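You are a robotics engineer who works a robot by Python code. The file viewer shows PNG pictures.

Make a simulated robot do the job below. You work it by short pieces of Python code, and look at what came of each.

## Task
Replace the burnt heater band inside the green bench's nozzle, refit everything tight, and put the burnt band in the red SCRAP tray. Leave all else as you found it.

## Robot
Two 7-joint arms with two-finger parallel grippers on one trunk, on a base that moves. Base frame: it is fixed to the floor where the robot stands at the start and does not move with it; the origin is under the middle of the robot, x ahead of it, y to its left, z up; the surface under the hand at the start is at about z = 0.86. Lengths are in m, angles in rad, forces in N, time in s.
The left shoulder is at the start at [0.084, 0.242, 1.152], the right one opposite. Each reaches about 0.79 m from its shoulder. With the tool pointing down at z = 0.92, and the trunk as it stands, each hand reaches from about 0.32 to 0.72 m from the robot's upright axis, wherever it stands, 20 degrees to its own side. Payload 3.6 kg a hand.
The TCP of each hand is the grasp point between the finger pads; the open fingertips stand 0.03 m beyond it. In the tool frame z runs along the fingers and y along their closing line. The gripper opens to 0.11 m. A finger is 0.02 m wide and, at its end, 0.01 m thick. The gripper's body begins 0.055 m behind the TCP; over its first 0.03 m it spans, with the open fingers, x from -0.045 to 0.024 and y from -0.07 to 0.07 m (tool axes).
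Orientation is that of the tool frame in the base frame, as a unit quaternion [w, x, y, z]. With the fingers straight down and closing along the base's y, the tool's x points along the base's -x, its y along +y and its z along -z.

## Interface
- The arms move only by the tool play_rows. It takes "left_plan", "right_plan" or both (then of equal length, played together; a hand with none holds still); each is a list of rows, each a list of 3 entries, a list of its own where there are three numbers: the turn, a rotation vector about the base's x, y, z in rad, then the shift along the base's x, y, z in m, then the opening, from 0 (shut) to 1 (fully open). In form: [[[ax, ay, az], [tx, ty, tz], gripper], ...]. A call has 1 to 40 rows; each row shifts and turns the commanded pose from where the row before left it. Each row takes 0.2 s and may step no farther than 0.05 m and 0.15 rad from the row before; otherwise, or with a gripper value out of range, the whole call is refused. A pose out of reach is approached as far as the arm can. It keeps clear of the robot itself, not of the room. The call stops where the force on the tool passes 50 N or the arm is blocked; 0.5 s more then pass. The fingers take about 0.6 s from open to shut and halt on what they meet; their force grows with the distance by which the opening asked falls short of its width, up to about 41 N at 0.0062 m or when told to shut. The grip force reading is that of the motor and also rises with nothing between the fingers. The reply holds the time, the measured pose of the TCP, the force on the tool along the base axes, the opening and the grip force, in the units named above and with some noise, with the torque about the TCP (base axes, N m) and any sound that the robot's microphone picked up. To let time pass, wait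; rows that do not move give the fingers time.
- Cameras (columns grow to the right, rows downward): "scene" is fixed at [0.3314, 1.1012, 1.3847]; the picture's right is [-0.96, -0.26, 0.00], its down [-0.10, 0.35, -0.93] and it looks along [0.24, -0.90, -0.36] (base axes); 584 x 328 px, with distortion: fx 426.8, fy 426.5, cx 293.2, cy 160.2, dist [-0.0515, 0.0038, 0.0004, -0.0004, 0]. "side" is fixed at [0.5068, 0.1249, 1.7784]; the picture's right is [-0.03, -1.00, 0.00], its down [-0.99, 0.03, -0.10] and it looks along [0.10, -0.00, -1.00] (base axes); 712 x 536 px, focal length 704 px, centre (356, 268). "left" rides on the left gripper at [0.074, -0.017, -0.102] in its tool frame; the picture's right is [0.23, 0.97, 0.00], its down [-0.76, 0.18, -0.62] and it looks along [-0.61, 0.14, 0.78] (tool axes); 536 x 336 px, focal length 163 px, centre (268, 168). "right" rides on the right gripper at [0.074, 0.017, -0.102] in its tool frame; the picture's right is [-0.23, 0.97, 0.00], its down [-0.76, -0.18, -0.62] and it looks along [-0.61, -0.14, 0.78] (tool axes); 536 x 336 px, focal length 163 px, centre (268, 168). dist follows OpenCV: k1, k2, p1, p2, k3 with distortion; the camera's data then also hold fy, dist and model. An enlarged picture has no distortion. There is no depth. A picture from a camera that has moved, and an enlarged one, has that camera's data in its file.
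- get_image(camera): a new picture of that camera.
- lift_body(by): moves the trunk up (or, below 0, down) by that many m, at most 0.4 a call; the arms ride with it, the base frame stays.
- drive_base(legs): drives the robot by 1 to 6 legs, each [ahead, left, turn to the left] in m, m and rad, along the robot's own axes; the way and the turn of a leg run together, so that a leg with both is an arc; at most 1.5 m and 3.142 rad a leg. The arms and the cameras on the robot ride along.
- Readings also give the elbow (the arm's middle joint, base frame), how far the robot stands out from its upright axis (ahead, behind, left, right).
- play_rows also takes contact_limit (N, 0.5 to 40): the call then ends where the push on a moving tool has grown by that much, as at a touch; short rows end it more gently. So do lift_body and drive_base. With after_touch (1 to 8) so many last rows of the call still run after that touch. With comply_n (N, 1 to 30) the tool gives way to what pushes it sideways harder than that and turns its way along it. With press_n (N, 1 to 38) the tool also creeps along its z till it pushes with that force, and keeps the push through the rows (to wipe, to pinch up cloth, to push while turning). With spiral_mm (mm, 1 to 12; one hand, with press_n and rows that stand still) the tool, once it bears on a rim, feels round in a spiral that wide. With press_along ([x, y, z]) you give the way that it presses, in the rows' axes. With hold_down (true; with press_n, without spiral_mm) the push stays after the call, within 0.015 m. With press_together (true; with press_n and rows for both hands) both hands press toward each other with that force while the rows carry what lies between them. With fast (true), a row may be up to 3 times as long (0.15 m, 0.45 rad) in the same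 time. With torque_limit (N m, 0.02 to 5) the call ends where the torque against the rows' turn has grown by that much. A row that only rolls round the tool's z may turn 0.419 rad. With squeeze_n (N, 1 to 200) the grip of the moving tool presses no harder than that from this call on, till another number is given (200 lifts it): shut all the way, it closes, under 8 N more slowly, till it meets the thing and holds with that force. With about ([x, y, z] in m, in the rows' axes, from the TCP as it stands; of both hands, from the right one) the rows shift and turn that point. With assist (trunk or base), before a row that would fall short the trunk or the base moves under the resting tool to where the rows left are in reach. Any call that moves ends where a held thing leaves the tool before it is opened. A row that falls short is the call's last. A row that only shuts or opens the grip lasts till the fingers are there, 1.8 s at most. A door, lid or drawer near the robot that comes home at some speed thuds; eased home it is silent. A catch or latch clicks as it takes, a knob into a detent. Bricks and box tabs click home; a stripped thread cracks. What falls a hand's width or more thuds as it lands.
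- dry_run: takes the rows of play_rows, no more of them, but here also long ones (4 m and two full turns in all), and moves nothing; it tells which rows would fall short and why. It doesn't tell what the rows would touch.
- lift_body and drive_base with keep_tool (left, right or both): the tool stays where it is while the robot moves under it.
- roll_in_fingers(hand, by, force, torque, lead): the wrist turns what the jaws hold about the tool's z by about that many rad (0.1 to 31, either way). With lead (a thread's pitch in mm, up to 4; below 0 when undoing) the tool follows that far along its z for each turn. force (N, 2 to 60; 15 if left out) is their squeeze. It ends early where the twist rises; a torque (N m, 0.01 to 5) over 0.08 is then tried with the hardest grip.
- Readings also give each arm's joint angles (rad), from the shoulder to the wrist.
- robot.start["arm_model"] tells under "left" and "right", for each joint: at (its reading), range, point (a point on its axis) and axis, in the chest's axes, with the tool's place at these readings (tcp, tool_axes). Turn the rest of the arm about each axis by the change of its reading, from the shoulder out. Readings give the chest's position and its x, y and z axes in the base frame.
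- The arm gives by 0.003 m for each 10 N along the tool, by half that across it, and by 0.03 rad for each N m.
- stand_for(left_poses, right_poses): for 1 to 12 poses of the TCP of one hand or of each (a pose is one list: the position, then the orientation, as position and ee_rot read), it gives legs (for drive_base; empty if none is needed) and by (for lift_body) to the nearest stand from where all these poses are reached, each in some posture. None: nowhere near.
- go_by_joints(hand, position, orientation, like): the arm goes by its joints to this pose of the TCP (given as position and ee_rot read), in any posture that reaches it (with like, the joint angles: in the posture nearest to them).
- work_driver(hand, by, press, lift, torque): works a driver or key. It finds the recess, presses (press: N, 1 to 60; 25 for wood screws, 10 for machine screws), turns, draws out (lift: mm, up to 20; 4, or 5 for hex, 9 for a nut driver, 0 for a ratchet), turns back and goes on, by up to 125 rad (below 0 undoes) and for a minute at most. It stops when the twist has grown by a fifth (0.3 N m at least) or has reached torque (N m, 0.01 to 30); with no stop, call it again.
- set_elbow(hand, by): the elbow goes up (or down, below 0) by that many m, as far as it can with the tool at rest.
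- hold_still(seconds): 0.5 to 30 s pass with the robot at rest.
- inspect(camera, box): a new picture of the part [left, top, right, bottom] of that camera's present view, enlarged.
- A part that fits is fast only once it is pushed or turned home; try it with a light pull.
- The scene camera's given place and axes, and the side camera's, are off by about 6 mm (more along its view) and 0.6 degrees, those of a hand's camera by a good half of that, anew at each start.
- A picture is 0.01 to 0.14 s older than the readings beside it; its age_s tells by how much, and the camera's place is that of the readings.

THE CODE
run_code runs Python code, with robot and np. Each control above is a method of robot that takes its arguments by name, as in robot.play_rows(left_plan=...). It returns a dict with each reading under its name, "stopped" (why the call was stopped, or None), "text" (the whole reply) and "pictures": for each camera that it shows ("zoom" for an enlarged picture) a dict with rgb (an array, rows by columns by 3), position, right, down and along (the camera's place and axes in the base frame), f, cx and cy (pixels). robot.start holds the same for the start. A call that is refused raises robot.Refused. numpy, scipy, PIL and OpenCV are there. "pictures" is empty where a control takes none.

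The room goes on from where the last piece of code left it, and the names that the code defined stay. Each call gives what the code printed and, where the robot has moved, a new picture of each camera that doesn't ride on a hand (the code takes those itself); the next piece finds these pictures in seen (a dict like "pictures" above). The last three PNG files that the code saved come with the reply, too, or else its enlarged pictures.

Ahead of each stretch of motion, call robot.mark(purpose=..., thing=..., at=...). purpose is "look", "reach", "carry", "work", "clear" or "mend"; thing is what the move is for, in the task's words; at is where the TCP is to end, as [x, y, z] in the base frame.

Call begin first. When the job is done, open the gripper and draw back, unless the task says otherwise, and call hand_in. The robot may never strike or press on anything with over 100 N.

Request:
begin()

```text
The code runs in /workdir/runs/start0.
time: 0.0
left_position: [0.4411, 0.2239, 1.165]
left_ee_rot: [0.0, -0.001, 1.0, 0.0]
left_force: [-0.7, 0.7, 0.2]
left_ft_torque: [0.01, 0.01, -0.01]
left_grip_width: 0.1101
left_finger_force: 0.1
left_joint angles: [2.37, 0.826, -1.703, 1.836, 2.852, -2.217, 1.822]
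left_elbow: [0.2738, 0.4487, 1.2843]
right_position: [0.444, -0.1711, 1.0888]
right_ee_rot: [0.0, 0.0, 1.0, 0.0]
right_force: [0.0, 0.4, 0.4]
right_ft_torque: [0.01, 0.0, 0.04]
right_grip_width: 0.1099
right_finger_force: 0.1
right_joint angles: [2.199, 0.73, -1.707, 1.941, -1.843, 1.965, -2.59]
right_elbow: [0.3108, -0.4295, 1.2584]
trunk travel left (down, up): [-0.268, 0.495]
robot x, y, heading: [-0.0007, -0.0012, 0.003]
stands out: [0.5, 0.272, 0.519, 0.493]
chest position: [0.0652, -0.0002, 1.1548]
chest axes: [[0.984, 0.0, -0.1779], [0.0, 1.0, 0.0], [0.1779, 0.0, 0.984]]
at 0 s; pictures: scene, side
```

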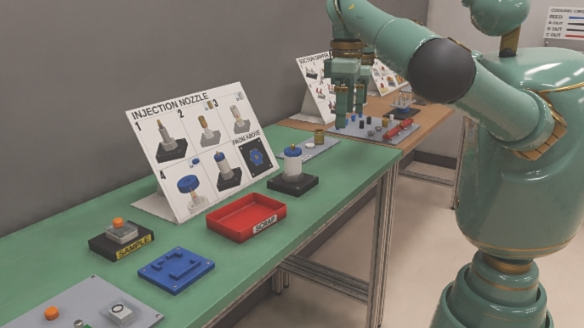

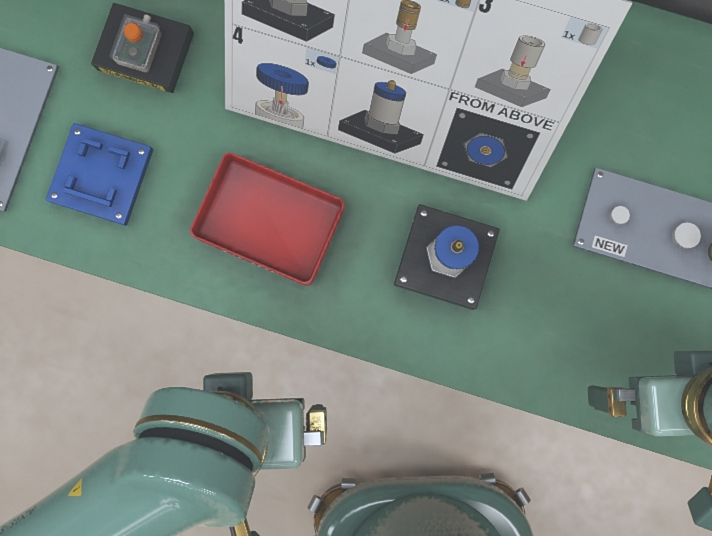

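```python
from PIL import Image
import os
print(os.getcwd())
print(robot.start.keys())
def save(p,name):
    Image.fromarray(p['rgb']).save(name)
r=robot.inspect(camera='scene',box=[120,75,300,230]); p=r['pictures']['zoom']; save(p,'a.png'); print(p['rgb'].shape, {k:v for k,v in p.items() if k!='rgb'})
r=robot.inspect(camera='side',box=[220,0,640,205]); p=r['pictures']['zoom']; save(p,'b.png')
r=robot.inspect(camera='scene',box=[255,115,365,200]); p=r['pictures']['zoom']; save(p,'c.png')
```

```text
/workdir/runs/start0
dict_keys(['stopped', 'text', 'time', 'left_position', 'left_ee_rot', 'left_force', 'left_ft_torque', 'left_grip_width', 'left_finger_force', 'left_joint angles', 'left_elbow', 'right_position', 'right_ee_rot', 'right_force', 'right_ft_torque', 'right_grip_width', 'right_finger_force', 'right_joint angles', 'right_elbow', 'trunk travel left (down, up)', 'robot x, y, heading', 'stands out', 'chest position', 'chest axes', 'pictures', 'arm_model'])
(327, 584, 3) {'position': array([0.3314, 1.1012, 1.3847]), 'right': array([-0.9648, -0.2631,  0.    ]), 'down': array([-0.0958,  0.3514, -0.9313]), 'along': array([ 0.245 , -0.8985, -0.3642]), 'f': 891.6, 'cx': 467.6, 'cy': 180.0, 'age_s': 0.1}
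at 0 s; pictures: a.png, b.png, c.png
```

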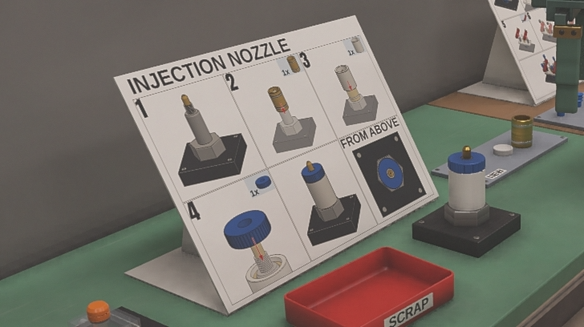

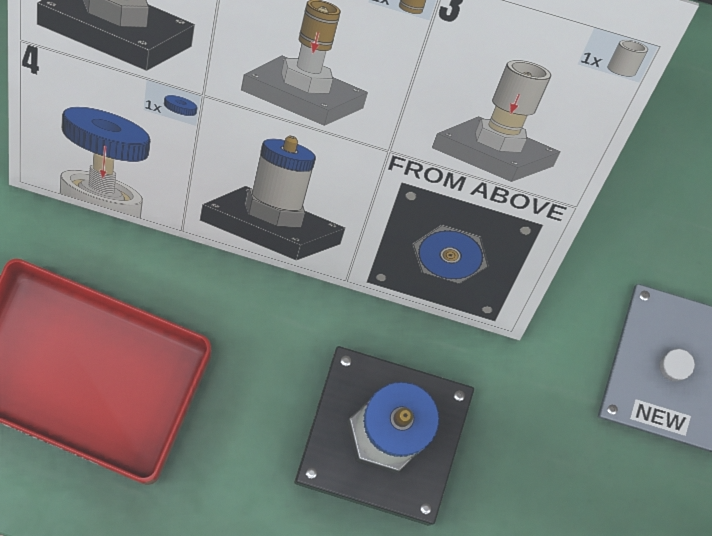

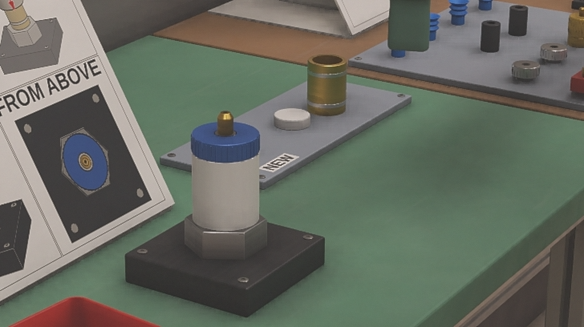

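```python
r=robot.inspect(camera='scene',box=[135,95,215,165]); p=r['pictures']['zoom']; save(p,'a.png'); print(p['rgb'].shape)
r=robot.inspect(camera='scene',box=[155,140,275,220]); p=r['pictures']['zoom']; save(p,'b.png')
r=robot.inspect(camera='side',box=[560,150,712,300]); p=r['pictures']['zoom']; save(p,'c.png')
```

```text
(327, 584, 3)
at 0 s; pictures: a.png, b.png, c.png
```

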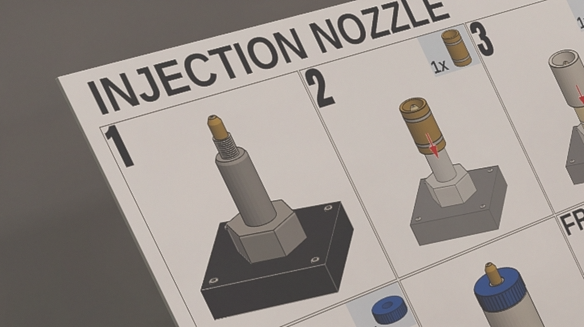

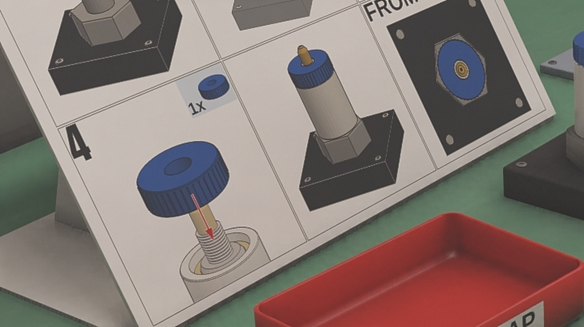

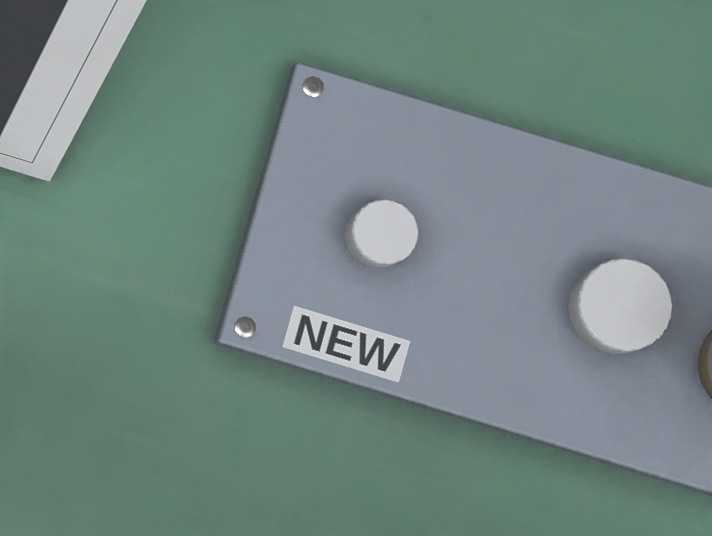

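```python
r=robot.inspect(camera='side',box=[340,0,480,90]); p=r['pictures']['zoom']; save(p,'a.png'); print(p['rgb'].shape)
r=robot.inspect(camera='side',box=[225,40,345,135]); p=r['pictures']['zoom']; save(p,'b.png')
r=robot.inspect(camera='side',box=[480,0,610,110]); p=r['pictures']['zoom']; save(p,'c.png')
```

```text
(536, 712, 3)
at 0 s; pictures: a.png, b.png, c.png
```

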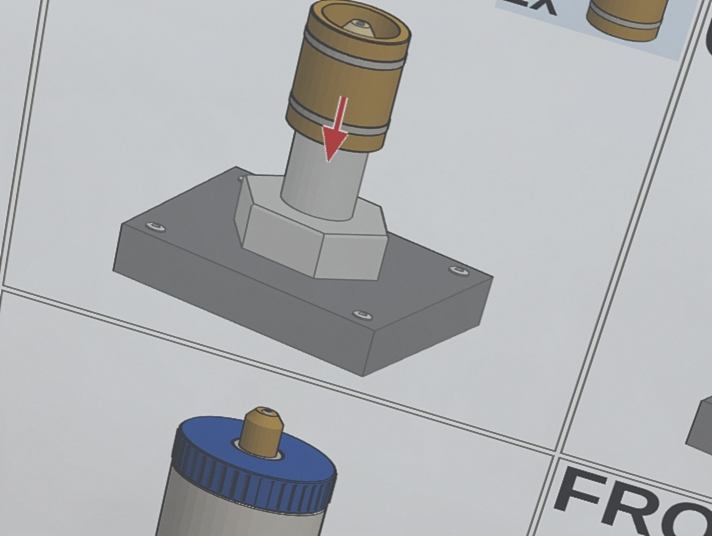

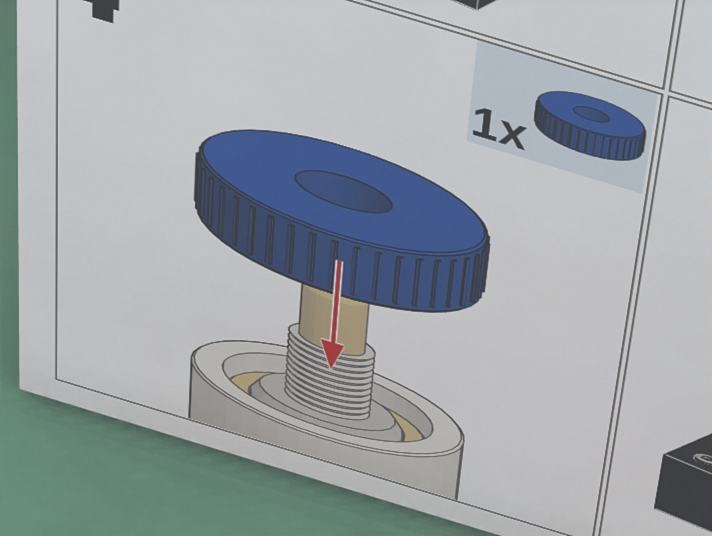

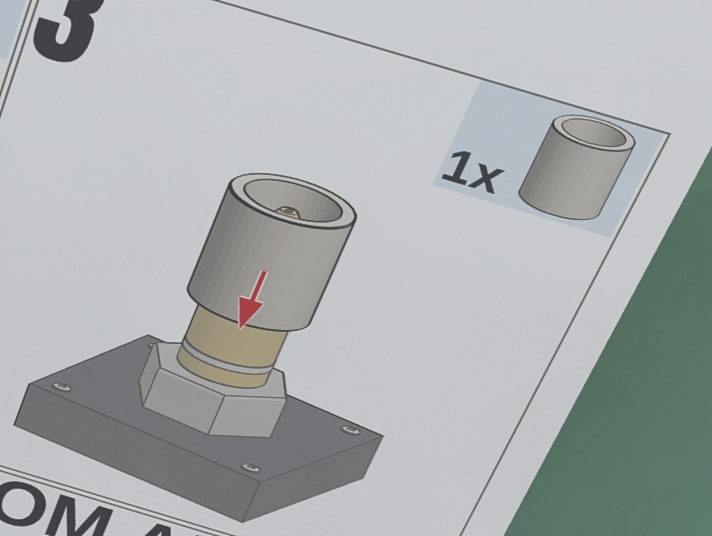

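```python
r=robot.get_image(camera='left'); pl=r['pictures']['left']; save(pl,'a.png'); print({k:v for k,v in pl.items() if k!='rgb'})
r=robot.get_image(camera='right'); pr=r['pictures']['right']; save(pr,'b.png'); print({k:v for k,v in pr.items() if k!='rgb'})
r=robot.inspect(camera='side',box=[385,195,510,315]); p=r['pictures']['zoom']; save(p,'c.png')
print(robot.start['arm_model'])
print({k:{a:b for a,b in v.items() if a!='rgb'} for k,v in robot.start['pictures'].items()})
```

```text
{'position': array([0.3664, 0.2071, 1.2661]), 'right': array([-0.2278,  0.9737,  0.    ]), 'down': array([0.7615, 0.1782, 0.6232]), 'along': array([ 0.6068,  0.142 , -0.7821]), 'f': 163.2, 'cx': 268.0, 'cy': 168.0, 'age_s': 0.028}
{'position': array([ 0.3696, -0.1533,  1.191 ]), 'right': array([2.272e-01, 9.738e-01, 2.000e-04]), 'down': array([ 0.7623, -0.1779,  0.6223]), 'along': array([ 0.6061, -0.1412, -0.7827]), 'f': 163.2, 'cx': 268.0, 'cy': 168.0, 'age_s': 0.047}
{'left': {'at': [2.37103, 0.82537, -1.70327, 1.83644, 2.85187, -2.21692, 1.82212], 'range': [[-1.15192, 2.96706], [-0.40143, 2.56563], [-2.56563, 2.56563], [0.03491, 2.51327], [-2.86234, 2.86234], [-2.86234, 2.86234], [-3.00197, 3.00197]], 'point': [[0.0193, 0.1737, 0.0002], [0.0193, 0.2417, 0.0002], [0.0635, 0.3105, 0.0458], [0.1842, 0.4513, 0.1647], [0.2442, 0.3893, 0.2082], [0.3336, 0.2244, 0.2646], [0.3435, 0.2244, 0.2105]], 'axis': [[0.0, -1.0, 0.0], [-0.7179, 0.0, 0.6962], [-0.4722, -0.7348, -0.4869], [0.644, 0.0896, -0.7597], [-0.4568, 0.8417, -0.2879], [-0.9147, 0.2149, 0.3422], [-0.1786, 0.0005, 0.9839]], 'slides': [False, False, False, False, False, False, False], 'tcp': [0.3676, 0.2243, 0.0777], 'tool_axes': [[-0.9839, -0.0009, -0.1786], [-0.0008, 1.0, -0.0007], [0.1786, -0.0005, -0.9839]]}, 'right': {'at': [2.19981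, 0.72972, -1.70606, 1.94081, -1.84237, 1.96507, -2.59007], 'range': [[-1.15192, 2.96706], [-0.40143, 2.56563], [-2.56563, 2.56563], [0.03491, 2.51327], [-2.86234, 2.86234], [-2.86234, 2.86234], [-3.00197, 3.00197]], 'point': [[0.0193, -0.1737, 0.0002], [0.0193, -0.2417, 0.0002], [0.0757, -0.3041, 0.0413], [0.2252, -0.4282, 0.1453], [0.2806, -0.3528, 0.1696], [0.3499, -0.1708, 0.1896], [0.3597, -0.1708, 0.1355]], 'axis': [[0.0, -1.0, 0.0], [0.5888, 0.0, -0.8083], [0.6025, -0.6666, 0.4389], [-0.5107, 0.1005, 0.8538], [0.3539, 0.9297, 0.1022], [-0.3579, 0.7373, -0.573], [0.1776, -0.0002, -0.9841]], 'slides': [False, False, False, False, False, False, False], 'tcp': [0.3837, -0.1708, 0.0026], 'tool_axes': [[-0.9841, -0.0004, -0.1776], [-0.0004, 1.0, -0.0002], [0.1776, -0.0002, -0.9841]]}}
{'scene': {'position': array([0.3314, 1.1012, 1.3847]), 'right': array([-0.9648, -0.2631,  0.    ]), 'down': array([-0.0958,  0.3514, -0.9313]), 'along': array([ 0.245 , -0.8985, -0.3642]), 'f': 426.8, 'cx': 293.2, 'cy': 160.2, 'fy': 426.5, 'dist': array([-0.0515,  0.0038,  0.0004, -0.0004,  0.    ]), 'model': 'radial', 'age_s': 0.1}, 'right': {'position': array([ 0.3696, -0.1533,  1.191 ]), 'right': array([2.272e-01, 9.738e-01, 2.000e-04]), 'down': array([ 0.7623, -0.1779,  0.6223]), 'along': array([ 0.6061, -0.1412, -0.7827]), 'f': 163.2, 'cx': 268.0, 'cy': 168.0, 'age_s': 0.047}, 'left': {'position': array([0.3664, 0.2071, 1.2661]), 'right': array([-0.2278,  0.9737,  0.    ]), 'down': array([0.7615, 0.1782, 0.6232]), 'along': array([ 0.6068,  0.142 , -0.7821]), 'f': 163.2, 'cx': 268.0, 'cy': 168.0, 'age_s': 0.028}, 'side': {'position': array([0.5068, 0.1249, 1.7784]), 'right': array([-0.0342, -0.9994,  0.    ]), 'down': array([-0.9945,  0.0341, -0.0991]), 'along': array([ 0.099 , -0.0034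, -0.9951]), 'f': 703.8, 'cx': 356.0, 'cy': 268.0, 'age_s': 0.089}}
at 0 s; pictures: a.png, b.png, c.png
```

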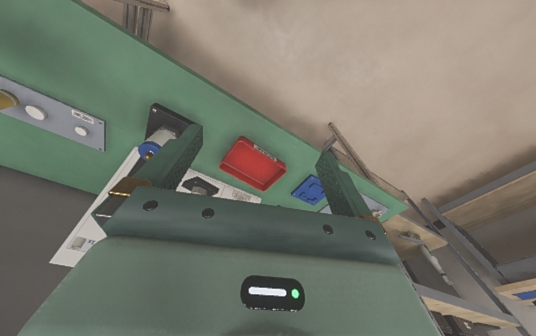

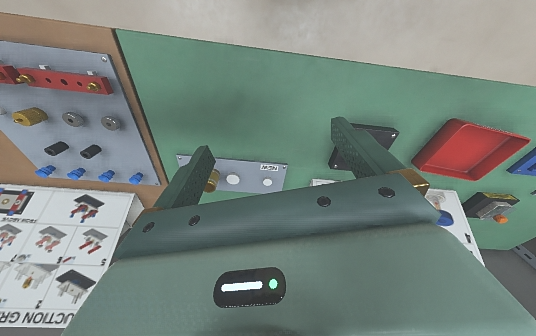

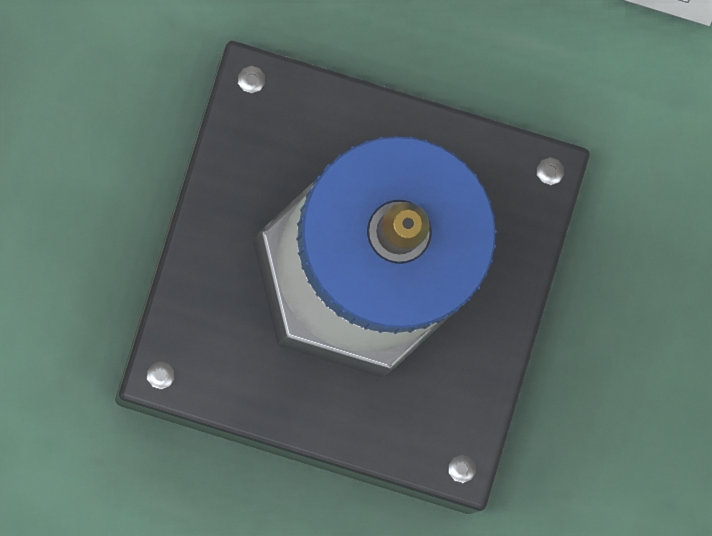

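```python
import cv2
from scipy.spatial.transform import Rotation as Rot
def ray(p,u,v):
    if 'dist' in p and p.get('dist') is not None:
        K=np.array([[p['f'],0,p['cx']],[0,p.get('fy',p['f']),p['cy']],[0,0,1]])
        x,y=cv2.undistortPoints(np.array([[[u,v]]],float),K,np.array(p['dist']))[0,0]
    else:
        x=(u-p['cx'])/p['f']; y=(v-p['cy'])/p['f']
    d=p['along']+x*p['right']+y*p['down']
    return np.array(p['position']),d/np.linalg.norm(d)
def onz(p,u,v,z):
    o,d=ray(p,u,v); return o+d*(z-o[2])/d[2]
def proj(p,X):
    X=np.array(X)-p['position']; z=X@p['along']
    return np.array([p['cx']+p['f']*(X@p['right'])/z, p['cy']+p['f']*(X@p['down'])/z])
def tri(*obs):
    A=np.zeros((3,3));b=np.zeros(3);rs=[]
    for p,u,v in obs:
        o,d=ray(p,u,v); M=np.eye(3)-np.outer(d,d); A+=M;b+=M@o;rs.append((M,o))
    X=np.linalg.solve(A,b)
    return X,[round(float(np.linalg.norm(M@(X-o))),4) for M,o in rs]
def zoom(cam,box,name=None):
    p=robot.inspect(camera=cam,box=box)['pictures']['zoom']
    if name: save(p,name)
    return p
def info(p): return {k:v for k,v in p.items() if k!='rgb'}
Z={}
Z['sc_noz']=zoom('scene',[258,135,328,200],'a.png')
Z['sc_new']=zoom('scene',[280,122,345,165],'b.png')
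Z['sd_noz']=zoom('side',[385,195,510,315])
Z['sd_new']=zoom('side',[560,150,712,300])
Z['l_new']=zoom('left',[0,70,120,160],'c.png')
for k in Z: print(k,info(Z[k]))
```

```text
sc_noz {'position': array([0.3314, 1.1012, 1.3847]), 'right': array([-0.9648, -0.2631,  0.    ]), 'down': array([-0.0958,  0.3514, -0.9313]), 'along': array([ 0.245 , -0.8985, -0.3642]), 'f': 2146.7, 'cx': 292.9, 'cy': 126.9, 'age_s': 0.1}
sc_new {'position': array([0.3314, 1.1012, 1.3847]), 'right': array([-0.9648, -0.2631,  0.    ]), 'down': array([-0.0958,  0.3514, -0.9313]), 'along': array([ 0.245 , -0.8985, -0.3642]), 'f': 3243.4, 'cx': 145.1, 'cy': 290.9, 'age_s': 0.1}
sd_noz {'position': array([0.5068, 0.1249, 1.7784]), 'right': array([-0.0342, -0.9994,  0.    ]), 'down': array([-0.9945,  0.0341, -0.0991]), 'along': array([ 0.099 , -0.0034, -0.9951]), 'f': 3143.6, 'cx': -52.7, 'cy': 326.1, 'age_s': 0.089}
sd_new {'position': array([0.5068, 0.1249, 1.7784]), 'right': array([-0.0342, -0.9994,  0.    ]), 'down': array([-0.9945,  0.0341, -0.0991]), 'along': array([ 0.099 , -0.0034, -0.9951]), 'f': 2514.9, 'cx': -560.1, 'cy': 421.7, 'age_s': 0.089}
l_new {'position': array([0.3664, 0.2071, 1.2661]), 'right': array([-0.2278,  0.9737,  0.    ]), 'down': array([0.7615, 0.1782, 0.6232]), 'along': array([ 0.6068,  0.142 , -0.7821]), 'f': 609.2, 'cx': 1000.5, 'cy': 365.9, 'age_s': 0.028}
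at 0 s; pictures: a.png, b.png, c.png
```

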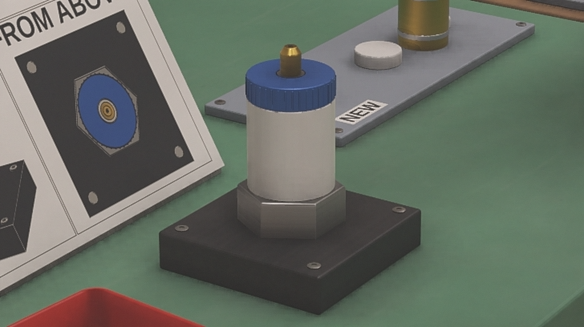

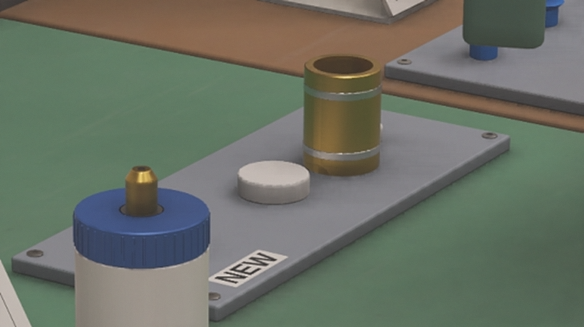

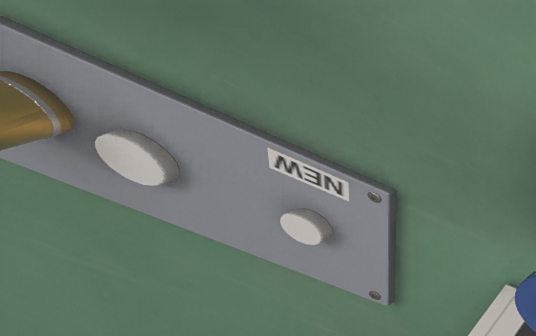

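```python
Z['r_new']=zoom('right',[165,130,295,210],'a.png')
Z['r_noz']=zoom('right',[320,105,420,185],'b.png')
Z['l_noz']=zoom('left',[110,95,210,175],'c.png')
```

```text
at 0 s; pictures: a.png, b.png, c.png
```

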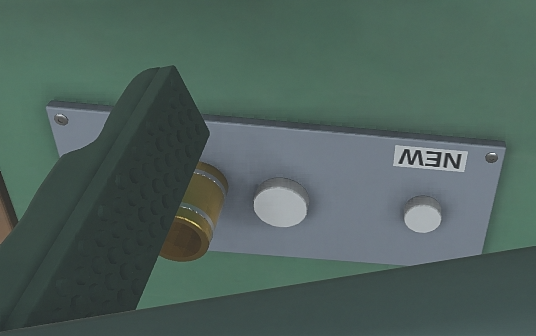

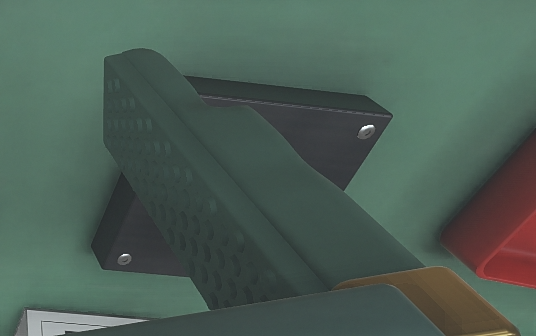

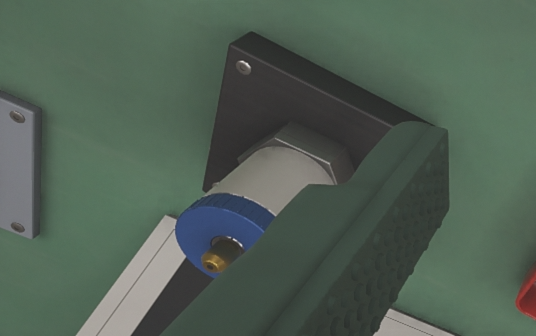

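```python
from scipy.optimize import least_squares
OBS=[('A','sd_noz',251,79),('B','sd_noz',550,171),('C','sd_noz',461,469),('D','sd_noz',160,375),
('A','sc_noz',181,228),('D','sc_noz',314,266),('C','sc_noz',399,210),
('D','r_noz',366,131),('B','r_noz',124,259),('C','l_noz',243,67),
('tip','sd_noz',407,223),('tip','sc_noz',290,46),('tip','l_noz',212,265),
('E','sd_new',313,87),('F','sd_new',245,327),('E','sc_new',35,254),('F','sc_new',214,296),('G','sc_new',489,135),
('F','l_new',375,197),('E','l_new',375,295),('F','r_new',491,157),('G','r_new',61,119),
('s1','sd_new',385,232),('s1','l_new',303,228),('s1','r_new',423,217),
('s2','sd_new',622,304),('s2','sc_new',273,173),('s2','l_new',133,158),('s2','r_new',280,206),
('band','sc_new',343,65),('band','r_new',183,241)]
CAMS=['sc','sd','l','r']
def corr(p,cam,par):
    # par: 3 pos + 3 rot, in the camera's own axes
    M=np.array([p['right'],p['down'],p['along']]).T
    M2=M@Rot.from_rotvec(par[3:]).as_matrix()
    q=dict(p); q['position']=p['position']+M@par[:3]; q['right'],q['down'],q['along']=M2.T
    return q
def bundle(OBS,extra=None,verbose=True):
    names=sorted(set(o[0] for o in OBS))
    X0=[]
    for n in names:
        ob=[(Z[k],u,v) for m,k,u,v in OBS if m==n]
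        X0.append(tri(*ob)[0] if len(ob)>1 else onz(*ob[0],0.87))
    x0=np.r_[np.zeros(24),np.ravel(X0)]
    def res(x):
        r=[]
        P={n:x[24+3*i:27+3*i] for i,n in enumerate(names)}
        for n,k,u,v in OBS:
            c=k.split('_')[0]; i=CAMS.index(c)
            q=corr(Z[k],c,x[6*i:6*i+6])
            r+=list((proj(q,P[n])-[u,v])/(1.0+ (q['f']*0.001 if c in 'lr' else 0)))
        for i,c in enumerate(CAMS):
            s=1 if c in('sc','sd') else 0.55
            r+=list(x[6*i:6*i+3]/(np.array([.0035,.0035,.006])*s))+list(x[6*i+3:6*i+6]/(0.006*s))
        if extra: r+=extra(P)
        return np.array(r)
    s=least_squares(res,x0,x_scale=0.001)
    P={n:s.x[24+3*i:27+3*i] for i,n in enumerate(names)}
    cov=np.linalg.inv(s.jac.T@s.jac); sd=np.sqrt(np.diag(cov))
    CP={c:s.x[6*i:6*i+6] for i,c in enumerate(CAMS)}
    if verbose:
        for i,n in enumerate(names): print(n,P[n].round(4),sd[24+3*i:27+3*i].round(4))
        for c in CAMS: print(c,CP[c].round(4))
        rr=s.fun[:2*len(OBS)].reshape(-1,2)
        print('worst',[(OBS[i][:2],rr[i].round(1)) for i in np.argsort(-np.linalg.norm(rr,axis=1))[:5]],'cost',s.cost)
    return P,CP
def ex(P):
    z=[P[k][2] for k in 'ABCD']; z2=[P[k][2] for k in 'EFG']
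    r=[(a-np.mean(z))/0.0002 for a in z]+[(a-np.mean(z2))/0.0002 for a in z2]
    r+=list((np.mean([P[k][:2] for k in 'ABCD'],0)-P['tip'][:2])/0.0002)
    r+=[(P['s1'][2]-P['s2'][2])/0.001]
    return r
P,CP=bundle(OBS,ex)
```

```text
A [0.6716 0.0334 0.8814] [0.0022 0.0017 0.0026]
B [ 0.6416 -0.0517  0.8815] [0.0022 0.0018 0.0026]
C [ 0.5564 -0.0217  0.8814] [0.0019 0.0017 0.0026]
D [0.5863 0.0634 0.8814] [0.002  0.0016 0.0026]
E [ 0.7178 -0.204   0.8655] [0.0026 0.0022 0.003 ]
F [ 0.6287 -0.1728  0.8656] [0.0023 0.0021 0.003 ]
G [ 0.5455 -0.4136  0.8656] [0.0024 0.0034 0.003 ]
band [ 0.6076 -0.3504  0.917 ] [0.0025 0.0032 0.003 ]
s1 [ 0.6609 -0.2231  0.8745] [0.0024 0.0023 0.003 ]
s2 [ 0.6313 -0.3074  0.8749] [0.0024 0.0026 0.003 ]
tip [0.614  0.0059 0.9867] [0.002  0.0017 0.0024]
sc [ 0.0022 -0.0026  0.0036 -0.0052  0.012   0.0093]
sd [ 0.0003 -0.0026 -0.0029  0.0043 -0.0028  0.0006]
l [ 0.0017 -0.0007 -0.0012  0.0007 -0.0002 -0.0012]
r [-0.0004  0.0003  0.0038 -0.0005 -0.     -0.0016]
worst [(('C', 'l_noz'), array([ 1.3, -0.6])), (('s2', 'l_new'), array([-0.3,  1.3])), (('F', 'sc_new'), array([-1.1,  0. ])), (('s2', 'sc_new'), array([0.6, 0.9])), (('band', 'r_new'), array([-0.1, -1. ]))] cost 13.035185252946011
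at 0 s; pictures: none, as the robot has not moved
```

```python
def C(k): 
    c=k.split('_')[0]; return corr(Z[k],c,CP[c])
def big(p,box,s,name):
    im=Image.fromarray(p['rgb']).crop(box); im=im.resize((im.width*s,im.height*s),Image.BICUBIC); im.save(name); return im
Z['sc_noz2']=zoom('scene',[270,140,318,190])
Z['sc_band']=zoom('scene',[300,126,338,156])
print(info(Z['sc_noz2']),info(Z['sc_band']))
big(Z['sc_noz2'],(170,0,420,327),3,'a.png')
big(Z['sc_band'],(150,20,450,300),3,'b.png')
```

```text
{'position': array([0.3314, 1.1012, 1.3847]), 'right': array([-0.9648, -0.2631,  0.    ]), 'down': array([-0.0958,  0.3514, -0.9313]), 'along': array([ 0.245 , -0.8985, -0.3642]), 'f': 2790.3, 'cx': 286.6, 'cy': 132.0, 'age_s': 0.1} {'position': array([0.3314, 1.1012, 1.3847]), 'right': array([-0.9648, -0.2631,  0.    ]), 'down': array([-0.0958,  0.3514, -0.9313]), 'along': array([ 0.245 , -0.8985, -0.3642]), 'f': 4639.9, 'cx': 11.0, 'cy': 372.6, 'age_s': 0.1}
at 0 s; pictures: a.png, b.png
```

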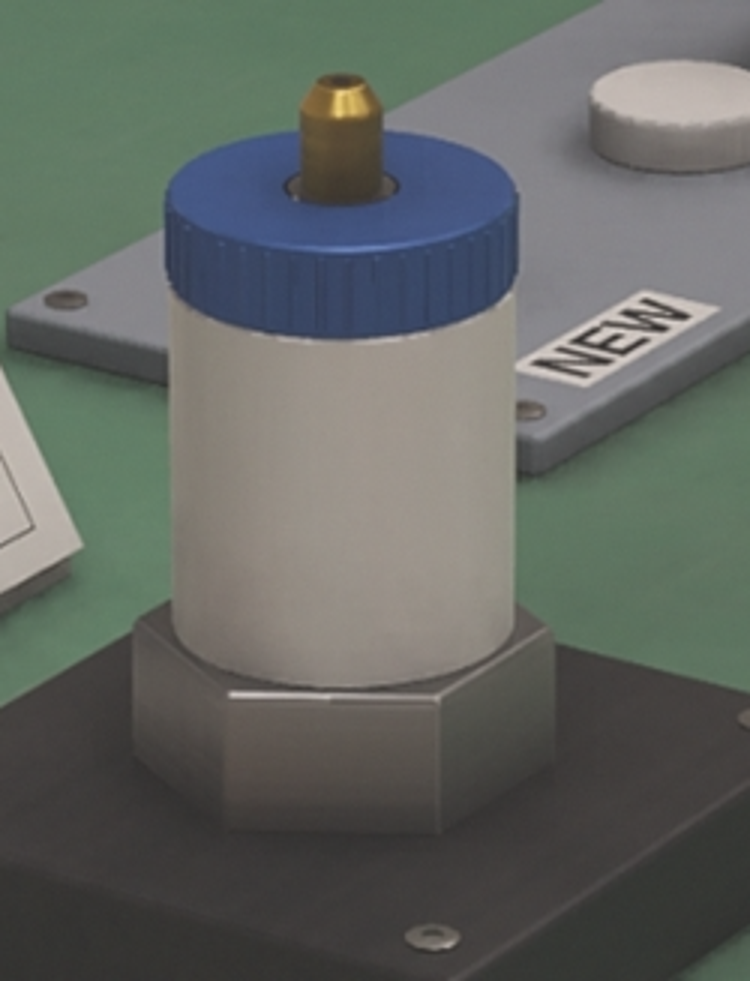

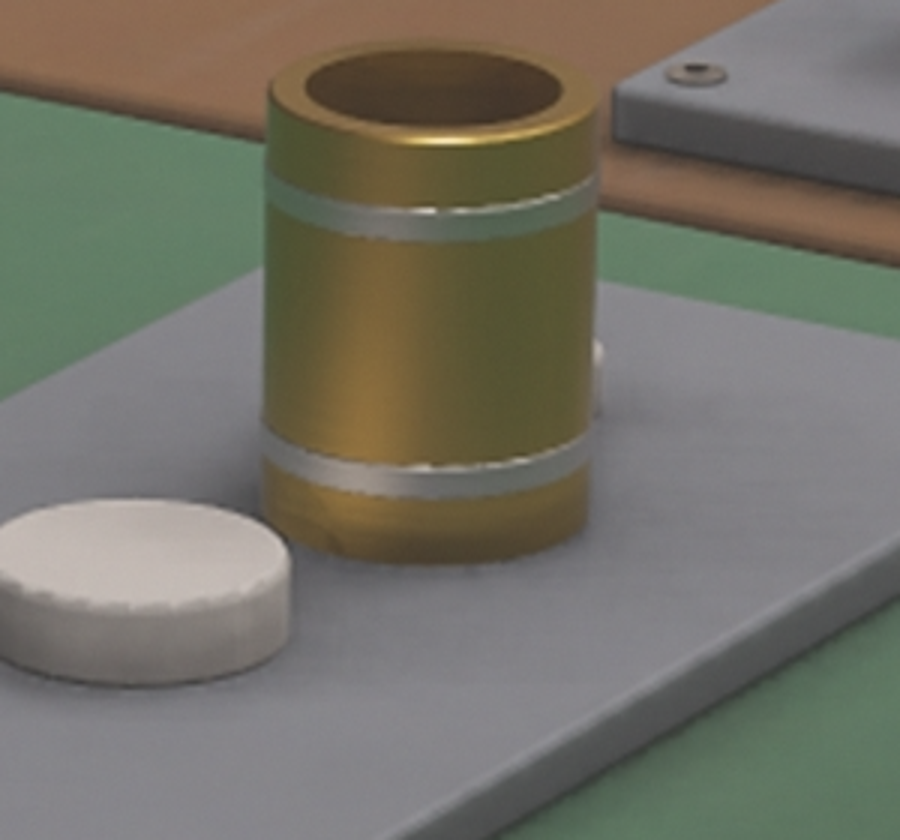

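```python
def zat(p,u,v,xy):
    o,d=ray(p,u,v); t=((np.array(xy)-o[:2])@d[:2])/(d[:2]@d[:2]); return (o+t*d)
q=C('sc_noz2'); ax=P['tip'][:2]
f=lambda u,v:(170+u/3-.33,v/3-.33)
dirv=ax-q['position'][:2]; dirv/=np.linalg.norm(dirv)
def wid(q,a,b,xy): return np.linalg.norm(zat(q,*a,xy)-zat(q,*b,xy))
print('nut w',wid(q,f(165,230),f(519,230),ax),'cover w',wid(q,f(170,450),f(515,450),ax),'tip w',wid(q,f(301,150),f(383,150),ax),'hole',wid(q,f(284,187),f(400,187),ax))
print('tip',zat(q,*f(341,80),ax),'nut top',zat(q,*f(342,188),ax))
for n,v,r in [('nut top front',250,.025),('nut bot',339,.025),('cover bot',686,.0245),('hex top',698,.026),('hex bot',831,.026)]:
    print(n,zat(q,*f(342,v),ax-dirv*r).round(4))
q=C('sc_band'); bx=P['band'][:2]; f=lambda u,v:(150+u/3-.33,20+v/3-.33)
dirv=bx-q['position'][:2]; dirv/=np.linalg.norm(dirv)
print('band w',wid(q,f(264,300),f(594,300),bx),'bore',wid(q,f(305,88),f(563,88),bx))
print('top',zat(q,*f(434,88),bx),'bottom',zat(q,*f(424,565),bx-dirv*.0175))
q=C('sd_new'); print('s1',np.linalg.norm(onz(q,351,232,.8745)-onz(q,418,232,.8745)),'s2',np.linalg.norm(onz(q,574,304,.8745)-onz(q,671,304,.8745)))
q=C('sd_noz'); print('nut',np.linalg.norm(onz(q,304,232,.968)-onz(q,495,232,.968)),onz(q,399.5,232,.968))
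Z['sd_all']=robot.start['pictures']['side']; q=C('sd_all')
for uv in [(229,152),(346,201),(310,286),(190,232)]: print('tray',onz(q,*uv,0.89).round(3))
for uv in [(225,108),(528,199)]: print('card',onz(q,*uv,0.865).round(3))
for uv in [(0,245),(712,465)]: print('edge',onz(q,*uv,0.86).round(3))
Z['sc_all']=robot.start['pictures']['scene']
print(tri((C('sc_all'),240,82),(C('sd_all'),633,2)))
print(tri((C('sc_all'),285,205),(C('sd_all'),310,286)))
```

```text
nut w 0.05084846962242644 cover w 0.05007502396833597 tip w 0.011739933229139009 hole 0.01663612047271011
tip [0.61392853 0.0058608  0.98697323] nut top [0.61386458 0.00584418 0.97055332]
nut top front [0.6076 0.0301 0.9705]
nut bot [0.6077 0.0301 0.957 ]
cover bot [0.608  0.0296 0.9034]
hex top [0.6077 0.0311 0.9021]
hex bot [0.6078 0.0311 0.8812]
band w 0.03664033595849296 bore 0.028478508570089087
top [ 0.60732883 -0.35045871  0.91702665] bottom [ 0.60413441 -0.33325247  0.86728697]
s1 0.02443120224658644 s2 0.035245626995994296
nut 0.04980493720507961 [0.61413215 0.00524296 0.968     ]
tray [0.759 0.283 0.89 ]
tray [0.689 0.134 0.89 ]
tray [0.581 0.183 0.89 ]
tray [0.655 0.335 0.89 ]
card [0.826 0.292 0.865]
card [ 0.688 -0.106  0.865]
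edge [0.652 0.593 0.86 ]
edge [ 0.336 -0.322  0.86 ]
(array([ 0.82847949, -0.15672236,  1.12115246]), [0.0017, 0.0017])
(array([0.58441365, 0.1840307 , 0.88920914]), [0.0037, 0.0037])
at 0 s; pictures: none, as the robot has not moved
```

```python
S=robot.start
def dr(hand,pts,rots=None):
    p=np.array(S[hand+'_position']); rows=[]
    for i,t in enumerate(pts):
        rows.append([[0,0,rots[i] if rots else 0],list(map(float,np.array(t)-p)),0.7]); p=np.array(t)
    r=robot.dry_run(**{hand+'_plan':rows}); print(hand,r['text']); return r
dr('left',[[0.614,0.006,1.05],[0.614,0.006,0.988]])
dr('right',[[0.614,0.006,1.05],[0.614,0.006,0.95],[0.614,0.006,1.06],[0.631,-0.307,1.0],[0.631,-0.307,0.915],[0.631,-0.307,1.0],[0.614,0.006,1.05],[0.614,0.006,0.945],[0.614,0.006,1.05],[0.66,0.22,1.0],[0.66,0.22,0.91],[0.66,0.22,1.05],[0.6076,-0.35,1.0],[0.6076,-0.35,0.91]])
print(robot.stand_for(right_poses=[[0.66,0.22,0.91,0,0,1,0],[0.631,-0.307,0.915,0,0,1,0],[0.6076,-0.35,0.91,0,0,1,0]])['text'])
```

```text
left every row is in reach
right right hand would fall short: row 3, 4, 5, 6, 7, 10, 11, 12, 13, 14 (row 3: joint 7 at its end (1 is at the shoulder); short by 0.019 m and 0.0 rad; another posture of the arm reaches the last pose; with assist the robot looks for a place from which the rows are in reach)
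legs: [[0.225, 0.15, 0.0]]
by: 0.0
at 0 s; pictures: scene, side
```

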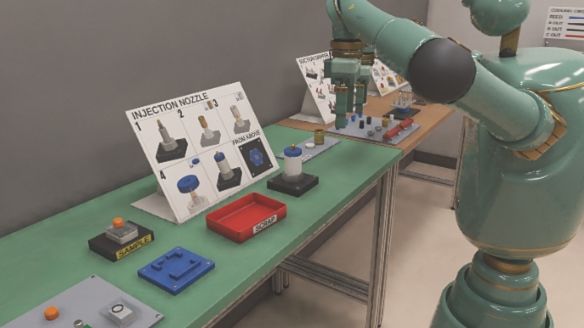

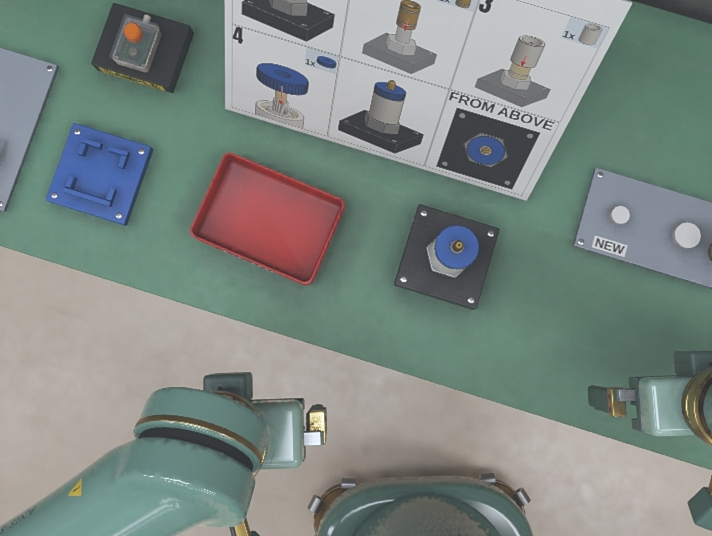

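```python
pts=[[0.614,0.006,1.05],[0.614,0.006,0.95],[0.614,0.006,1.06],[0.631,-0.307,1.0],[0.631,-0.307,0.915],[0.631,-0.307,1.0],[0.614,0.006,1.05],[0.614,0.006,0.945],[0.614,0.006,1.05],[0.64,0.21,1.0],[0.64,0.21,0.91],[0.64,0.21,1.05],[0.6076,-0.35,1.0],[0.6076,-0.35,0.91]]
for yaw in [0.4,0.8,1.24,-0.33,-0.8]:
    print(yaw); dr('right',pts,[yaw]+[0]*13)
pts=[[0.614,0.006,1.05],[0.614,0.006,0.945],[0.614,0.006,1.05],[0.66,0.23,1.0],[0.66,0.23,0.91]]
for yaw in [0,-0.33,-0.8]:
    print(yaw); dr('left',pts,[yaw]+[0]*4)
```

```text
0.4
right right hand would fall short: row 1, 2, 3, 4, 5, 6, 7, 8, 9, 10, 11, 12, 13, 14 (row 1: joint 7 at its end (1 is at the shoulder); short by 0.074 m and 0.14 rad; another posture of the arm reaches the last pose; with assist the robot looks for a place from which the rows are in reach)
0.8
right right hand would fall short: row 1, 2, 3, 4, 5, 6, 7, 8, 9, 10, 11, 12, 13, 14 (row 1: joint 7 at its end (1 is at the shoulder); short by 0.124 m and 0.419 rad; another posture of the arm reaches the last pose; with assist the robot looks for a place from which the rows are in reach)
1.24
right right hand would fall short: row 1, 2, 3, 4, 5, 6, 7, 8, 9, 10, 11, 12, 13, 14 (row 1: joint 7 at its end (1 is at the shoulder); short by 0.163 m and 0.82 rad; another posture of the arm reaches the last pose; with assist the robot looks for a place from which the rows are in reach)
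-0.33
right right hand would fall short: row 10, 11, 12, 13 (row 10: joint 2, 7 at its end (1 is at the shoulder); short by 0.184 m and 0.0 rad; another posture of the arm reaches the last pose; with assist the robot looks for a place from which the rows are in reach)
-0.8
right right hand would fall short: row 10, 11, 12, 13 (row 10: joint 2 at its end (1 is at the shoulder); short by 0.184 m and 0.0 rad; another posture of the arm reaches the last pose; with assist the robot looks for a place from which the rows are in reach)
0
left every row is in reach
-0.33
left every row is in reach
-0.8
left every row is in reach
at 0 s; pictures: scene, side
```

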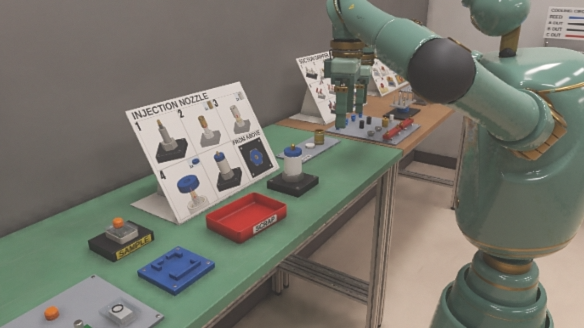

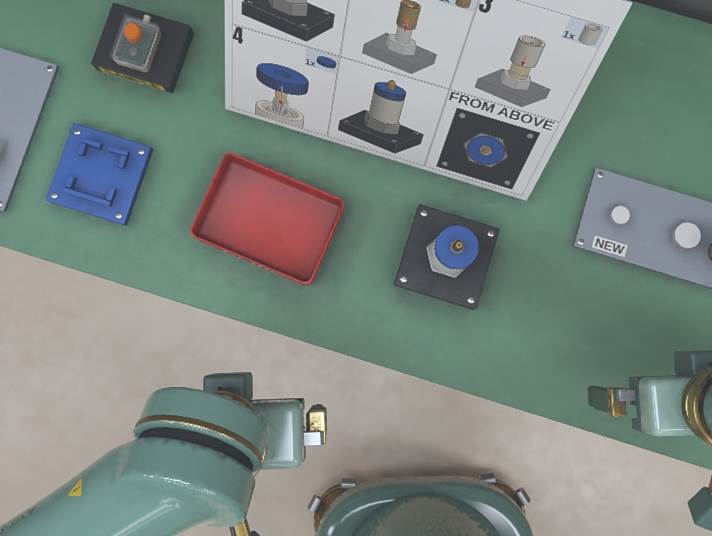

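```python
ST=dict(robot.start)
def upd(r):
    for k,v in r.items():
        if k not in('pictures','text'): ST[k]=v
    return r
def pos(h): return np.array(ST[h+'_position'],float)
def rotm(h):
    w,x,y,z=ST[h+'_ee_rot']; return Rot.from_quat([x,y,z,w])
R0=Rot.from_quat([0,1,0,0])
def Ryaw(a): return Rot.from_rotvec([0,0,a])*R0
def yaw(h):
    M=rotm(h).as_matrix(); return float(np.arctan2(-M[1,0],-M[0,0]))
def tilt(h): return rotm(h).as_matrix()[:2,2]
G={'left':1.0,'right':1.0}
def mk(h,wps,level=False,smooth=2):
    """wps: (position, yaw or None, opening or None, step per row); corners are rounded, ends eased"""
    p=pos(h); y=yaw(h); g=G[h]; steps=[]
    for t,ty,tg,v in wps:
        t=np.array(t,float); ty=y if ty is None else ty; tg=g if tg is None else tg
        n=int(max(1,np.ceil(np.linalg.norm(t-p)/v),np.ceil(abs(ty-y)/0.14)))
        steps+=[np.r_[(t-p)/n,(ty-y)/n,(tg-g)/n]]*n; p,y,g=t,ty,tg
    s=np.array(steps)
    for _ in range(smooth):
        s=np.array([np.convolve(s[:,i],[.5,.5]) for i in range(5)]).T
    gs=G[h]+np.cumsum(s[:,4]); rows=[]
    for i,a in enumerate(s):
        rows.append([[0.,0.,float(a[3])],[float(x) for x in a[:3]],float(np.clip(gs[i],0,1))])
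    if level:
        e=(Ryaw(yaw(h))*rotm(h).inv()).as_rotvec()
        rows[0][0][0]+=float(e[0]); rows[0][0][1]+=float(e[1])
    return rows
def still(h,n,g=None): return [[[0.,0.,0.],[0.,0.,0.],G[h] if g is None else g] for _ in range(n)]
def show(r,hands=('left','right')):
    print('t',r.get('time'),'stopped:',r.get('stopped'))
    for h in hands:
        print(h,pos(h).round(4),'yaw',round(yaw(h),3),'tilt',tilt(h).round(4),'F',ST[h+'_force'],'T',ST[h+'_ft_torque'],'w',ST[h+'_grip_width'],'gf',ST[h+'_finger_force'],'q',ST[h+'_joint angles'])
def play(left=None,right=None,txt=False,**kw):
    if left and right:
        n=max(len(left),len(right))
        left=left+still('left',n-len(left),left[-1][2]); right=right+still('right',n-len(right),right[-1][2])
    a={}
    if left: a['left_plan']=left
    if right: a['right_plan']=right
    r=upd(robot.play_rows(**a,**kw))
    if left: G['left']=left[-1][2]
    if right: G['right']=right[-1][2]
    if txt: print(r['text'])
    else:
        show(r,[h for h,x in(('left',left),('right',right)) if x])
        for l in r['text'].split('\n'):
            if not l.startswith(('time','left_','right_','trunk','robot x','stands','chest')): print('  >',l)
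    return r
NZ=np.array([0.614,0.006])
robot.mark(purpose='reach',thing='blue nut of the nozzle',at=[0.614,0.006,0.989])
r=play(left=mk('left',[([0.614,0.006,1.075],0,0.72,0.045),([0.614,0.006,1.035],0,0.72,0.02)]),txt=True)
pl=robot.get_image(camera='left')['pictures']['left']; save(pl,'a.png'); Z['l_1full']=pl
print(proj(C('l_1full'),P['tip']))
```

```text
time: 2.9
left_position: [0.6139, 0.0051, 1.0372]
left_ee_rot: [-0.002, -0.001, 1.0, 0.002]
left_force: [0.1, -0.1, -0.3]
left_ft_torque: [0.03, -0.04, 0.0]
left_grip_width: 0.0802
left_finger_force: 0.1
left_joint angles: [1.922, -0.096, -1.662, 0.672, 2.429, -2.014, 1.438]
left_elbow: [0.3864, 0.184, 1.2038]
right_position: [0.4441, -0.1712, 1.089]
right_ee_rot: [-0.001, 0.0, 1.0, 0.0]
right_force: [0.0, -0.6, -0.2]
right_ft_torque: [0.02, 0.0, 0.02]
right_grip_width: 0.1099
right_finger_force: 0.0
right_joint angles: [2.201, 0.73, -1.705, 1.941, -1.841, 1.965, -2.59]
right_elbow: [0.3108, -0.4295, 1.2584]
left joints allow a turn about the tool's z of: [4.712, -1.745]
trunk travel left (down, up): [-0.268, 0.495]
robot x, y, heading: [-0.0007, -0.0012, 0.003]
stands out: [0.666, 0.272, 0.3, 0.493]
chest position: [0.0654, -0.0004, 1.1548]
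chest axes: [[0.984, 0.0, -0.1781], [0.0, 1.0, 0.0002], [0.1781, -0.0002, 0.984]]
[265.62846685 134.61519591]
at 3 s; pictures: scene, side, a.png
```

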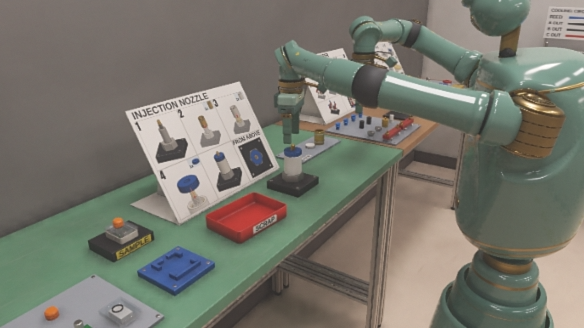

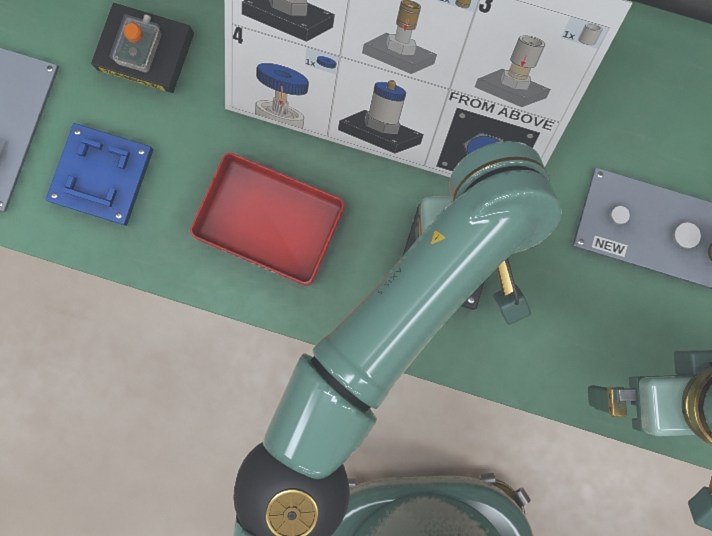

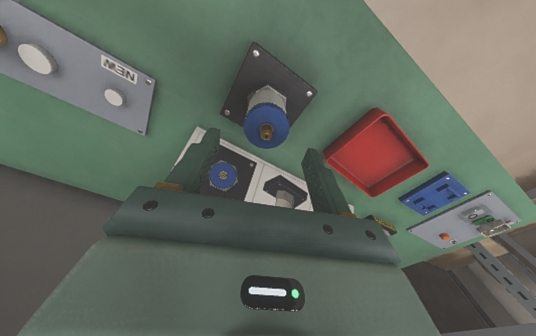

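```python
r=robot.inspect(camera='left',box=[205,35,335,165]); upd(r); Z['l_1']=r['pictures']['zoom']; big(Z['l_1'],(90,0,450,336),3,'a.png'); print(r['text']); print(info(Z['l_1']))
Z['sc_1']=zoom('scene',[268,115,318,170]); big(Z['sc_1'],(170,0,420,327),3,'b.png')
Z['l_1p']=zoom('left',[0,20,170,145],'c.png')
```

```text
2.58 times; it has an f, cx and cy of its own
{'position': array([ 0.5408, -0.0114,  1.1372]), 'right': array([-0.2316,  0.9728,  0.004 ]), 'down': array([0.7623, 0.1789, 0.622 ]), 'along': array([ 0.6044,  0.1471, -0.783 ]), 'f': 421.7, 'cx': 262.8, 'cy': 343.8, 'age_s': 0.036}
at 3 s; pictures: a.png, b.png, c.png
```

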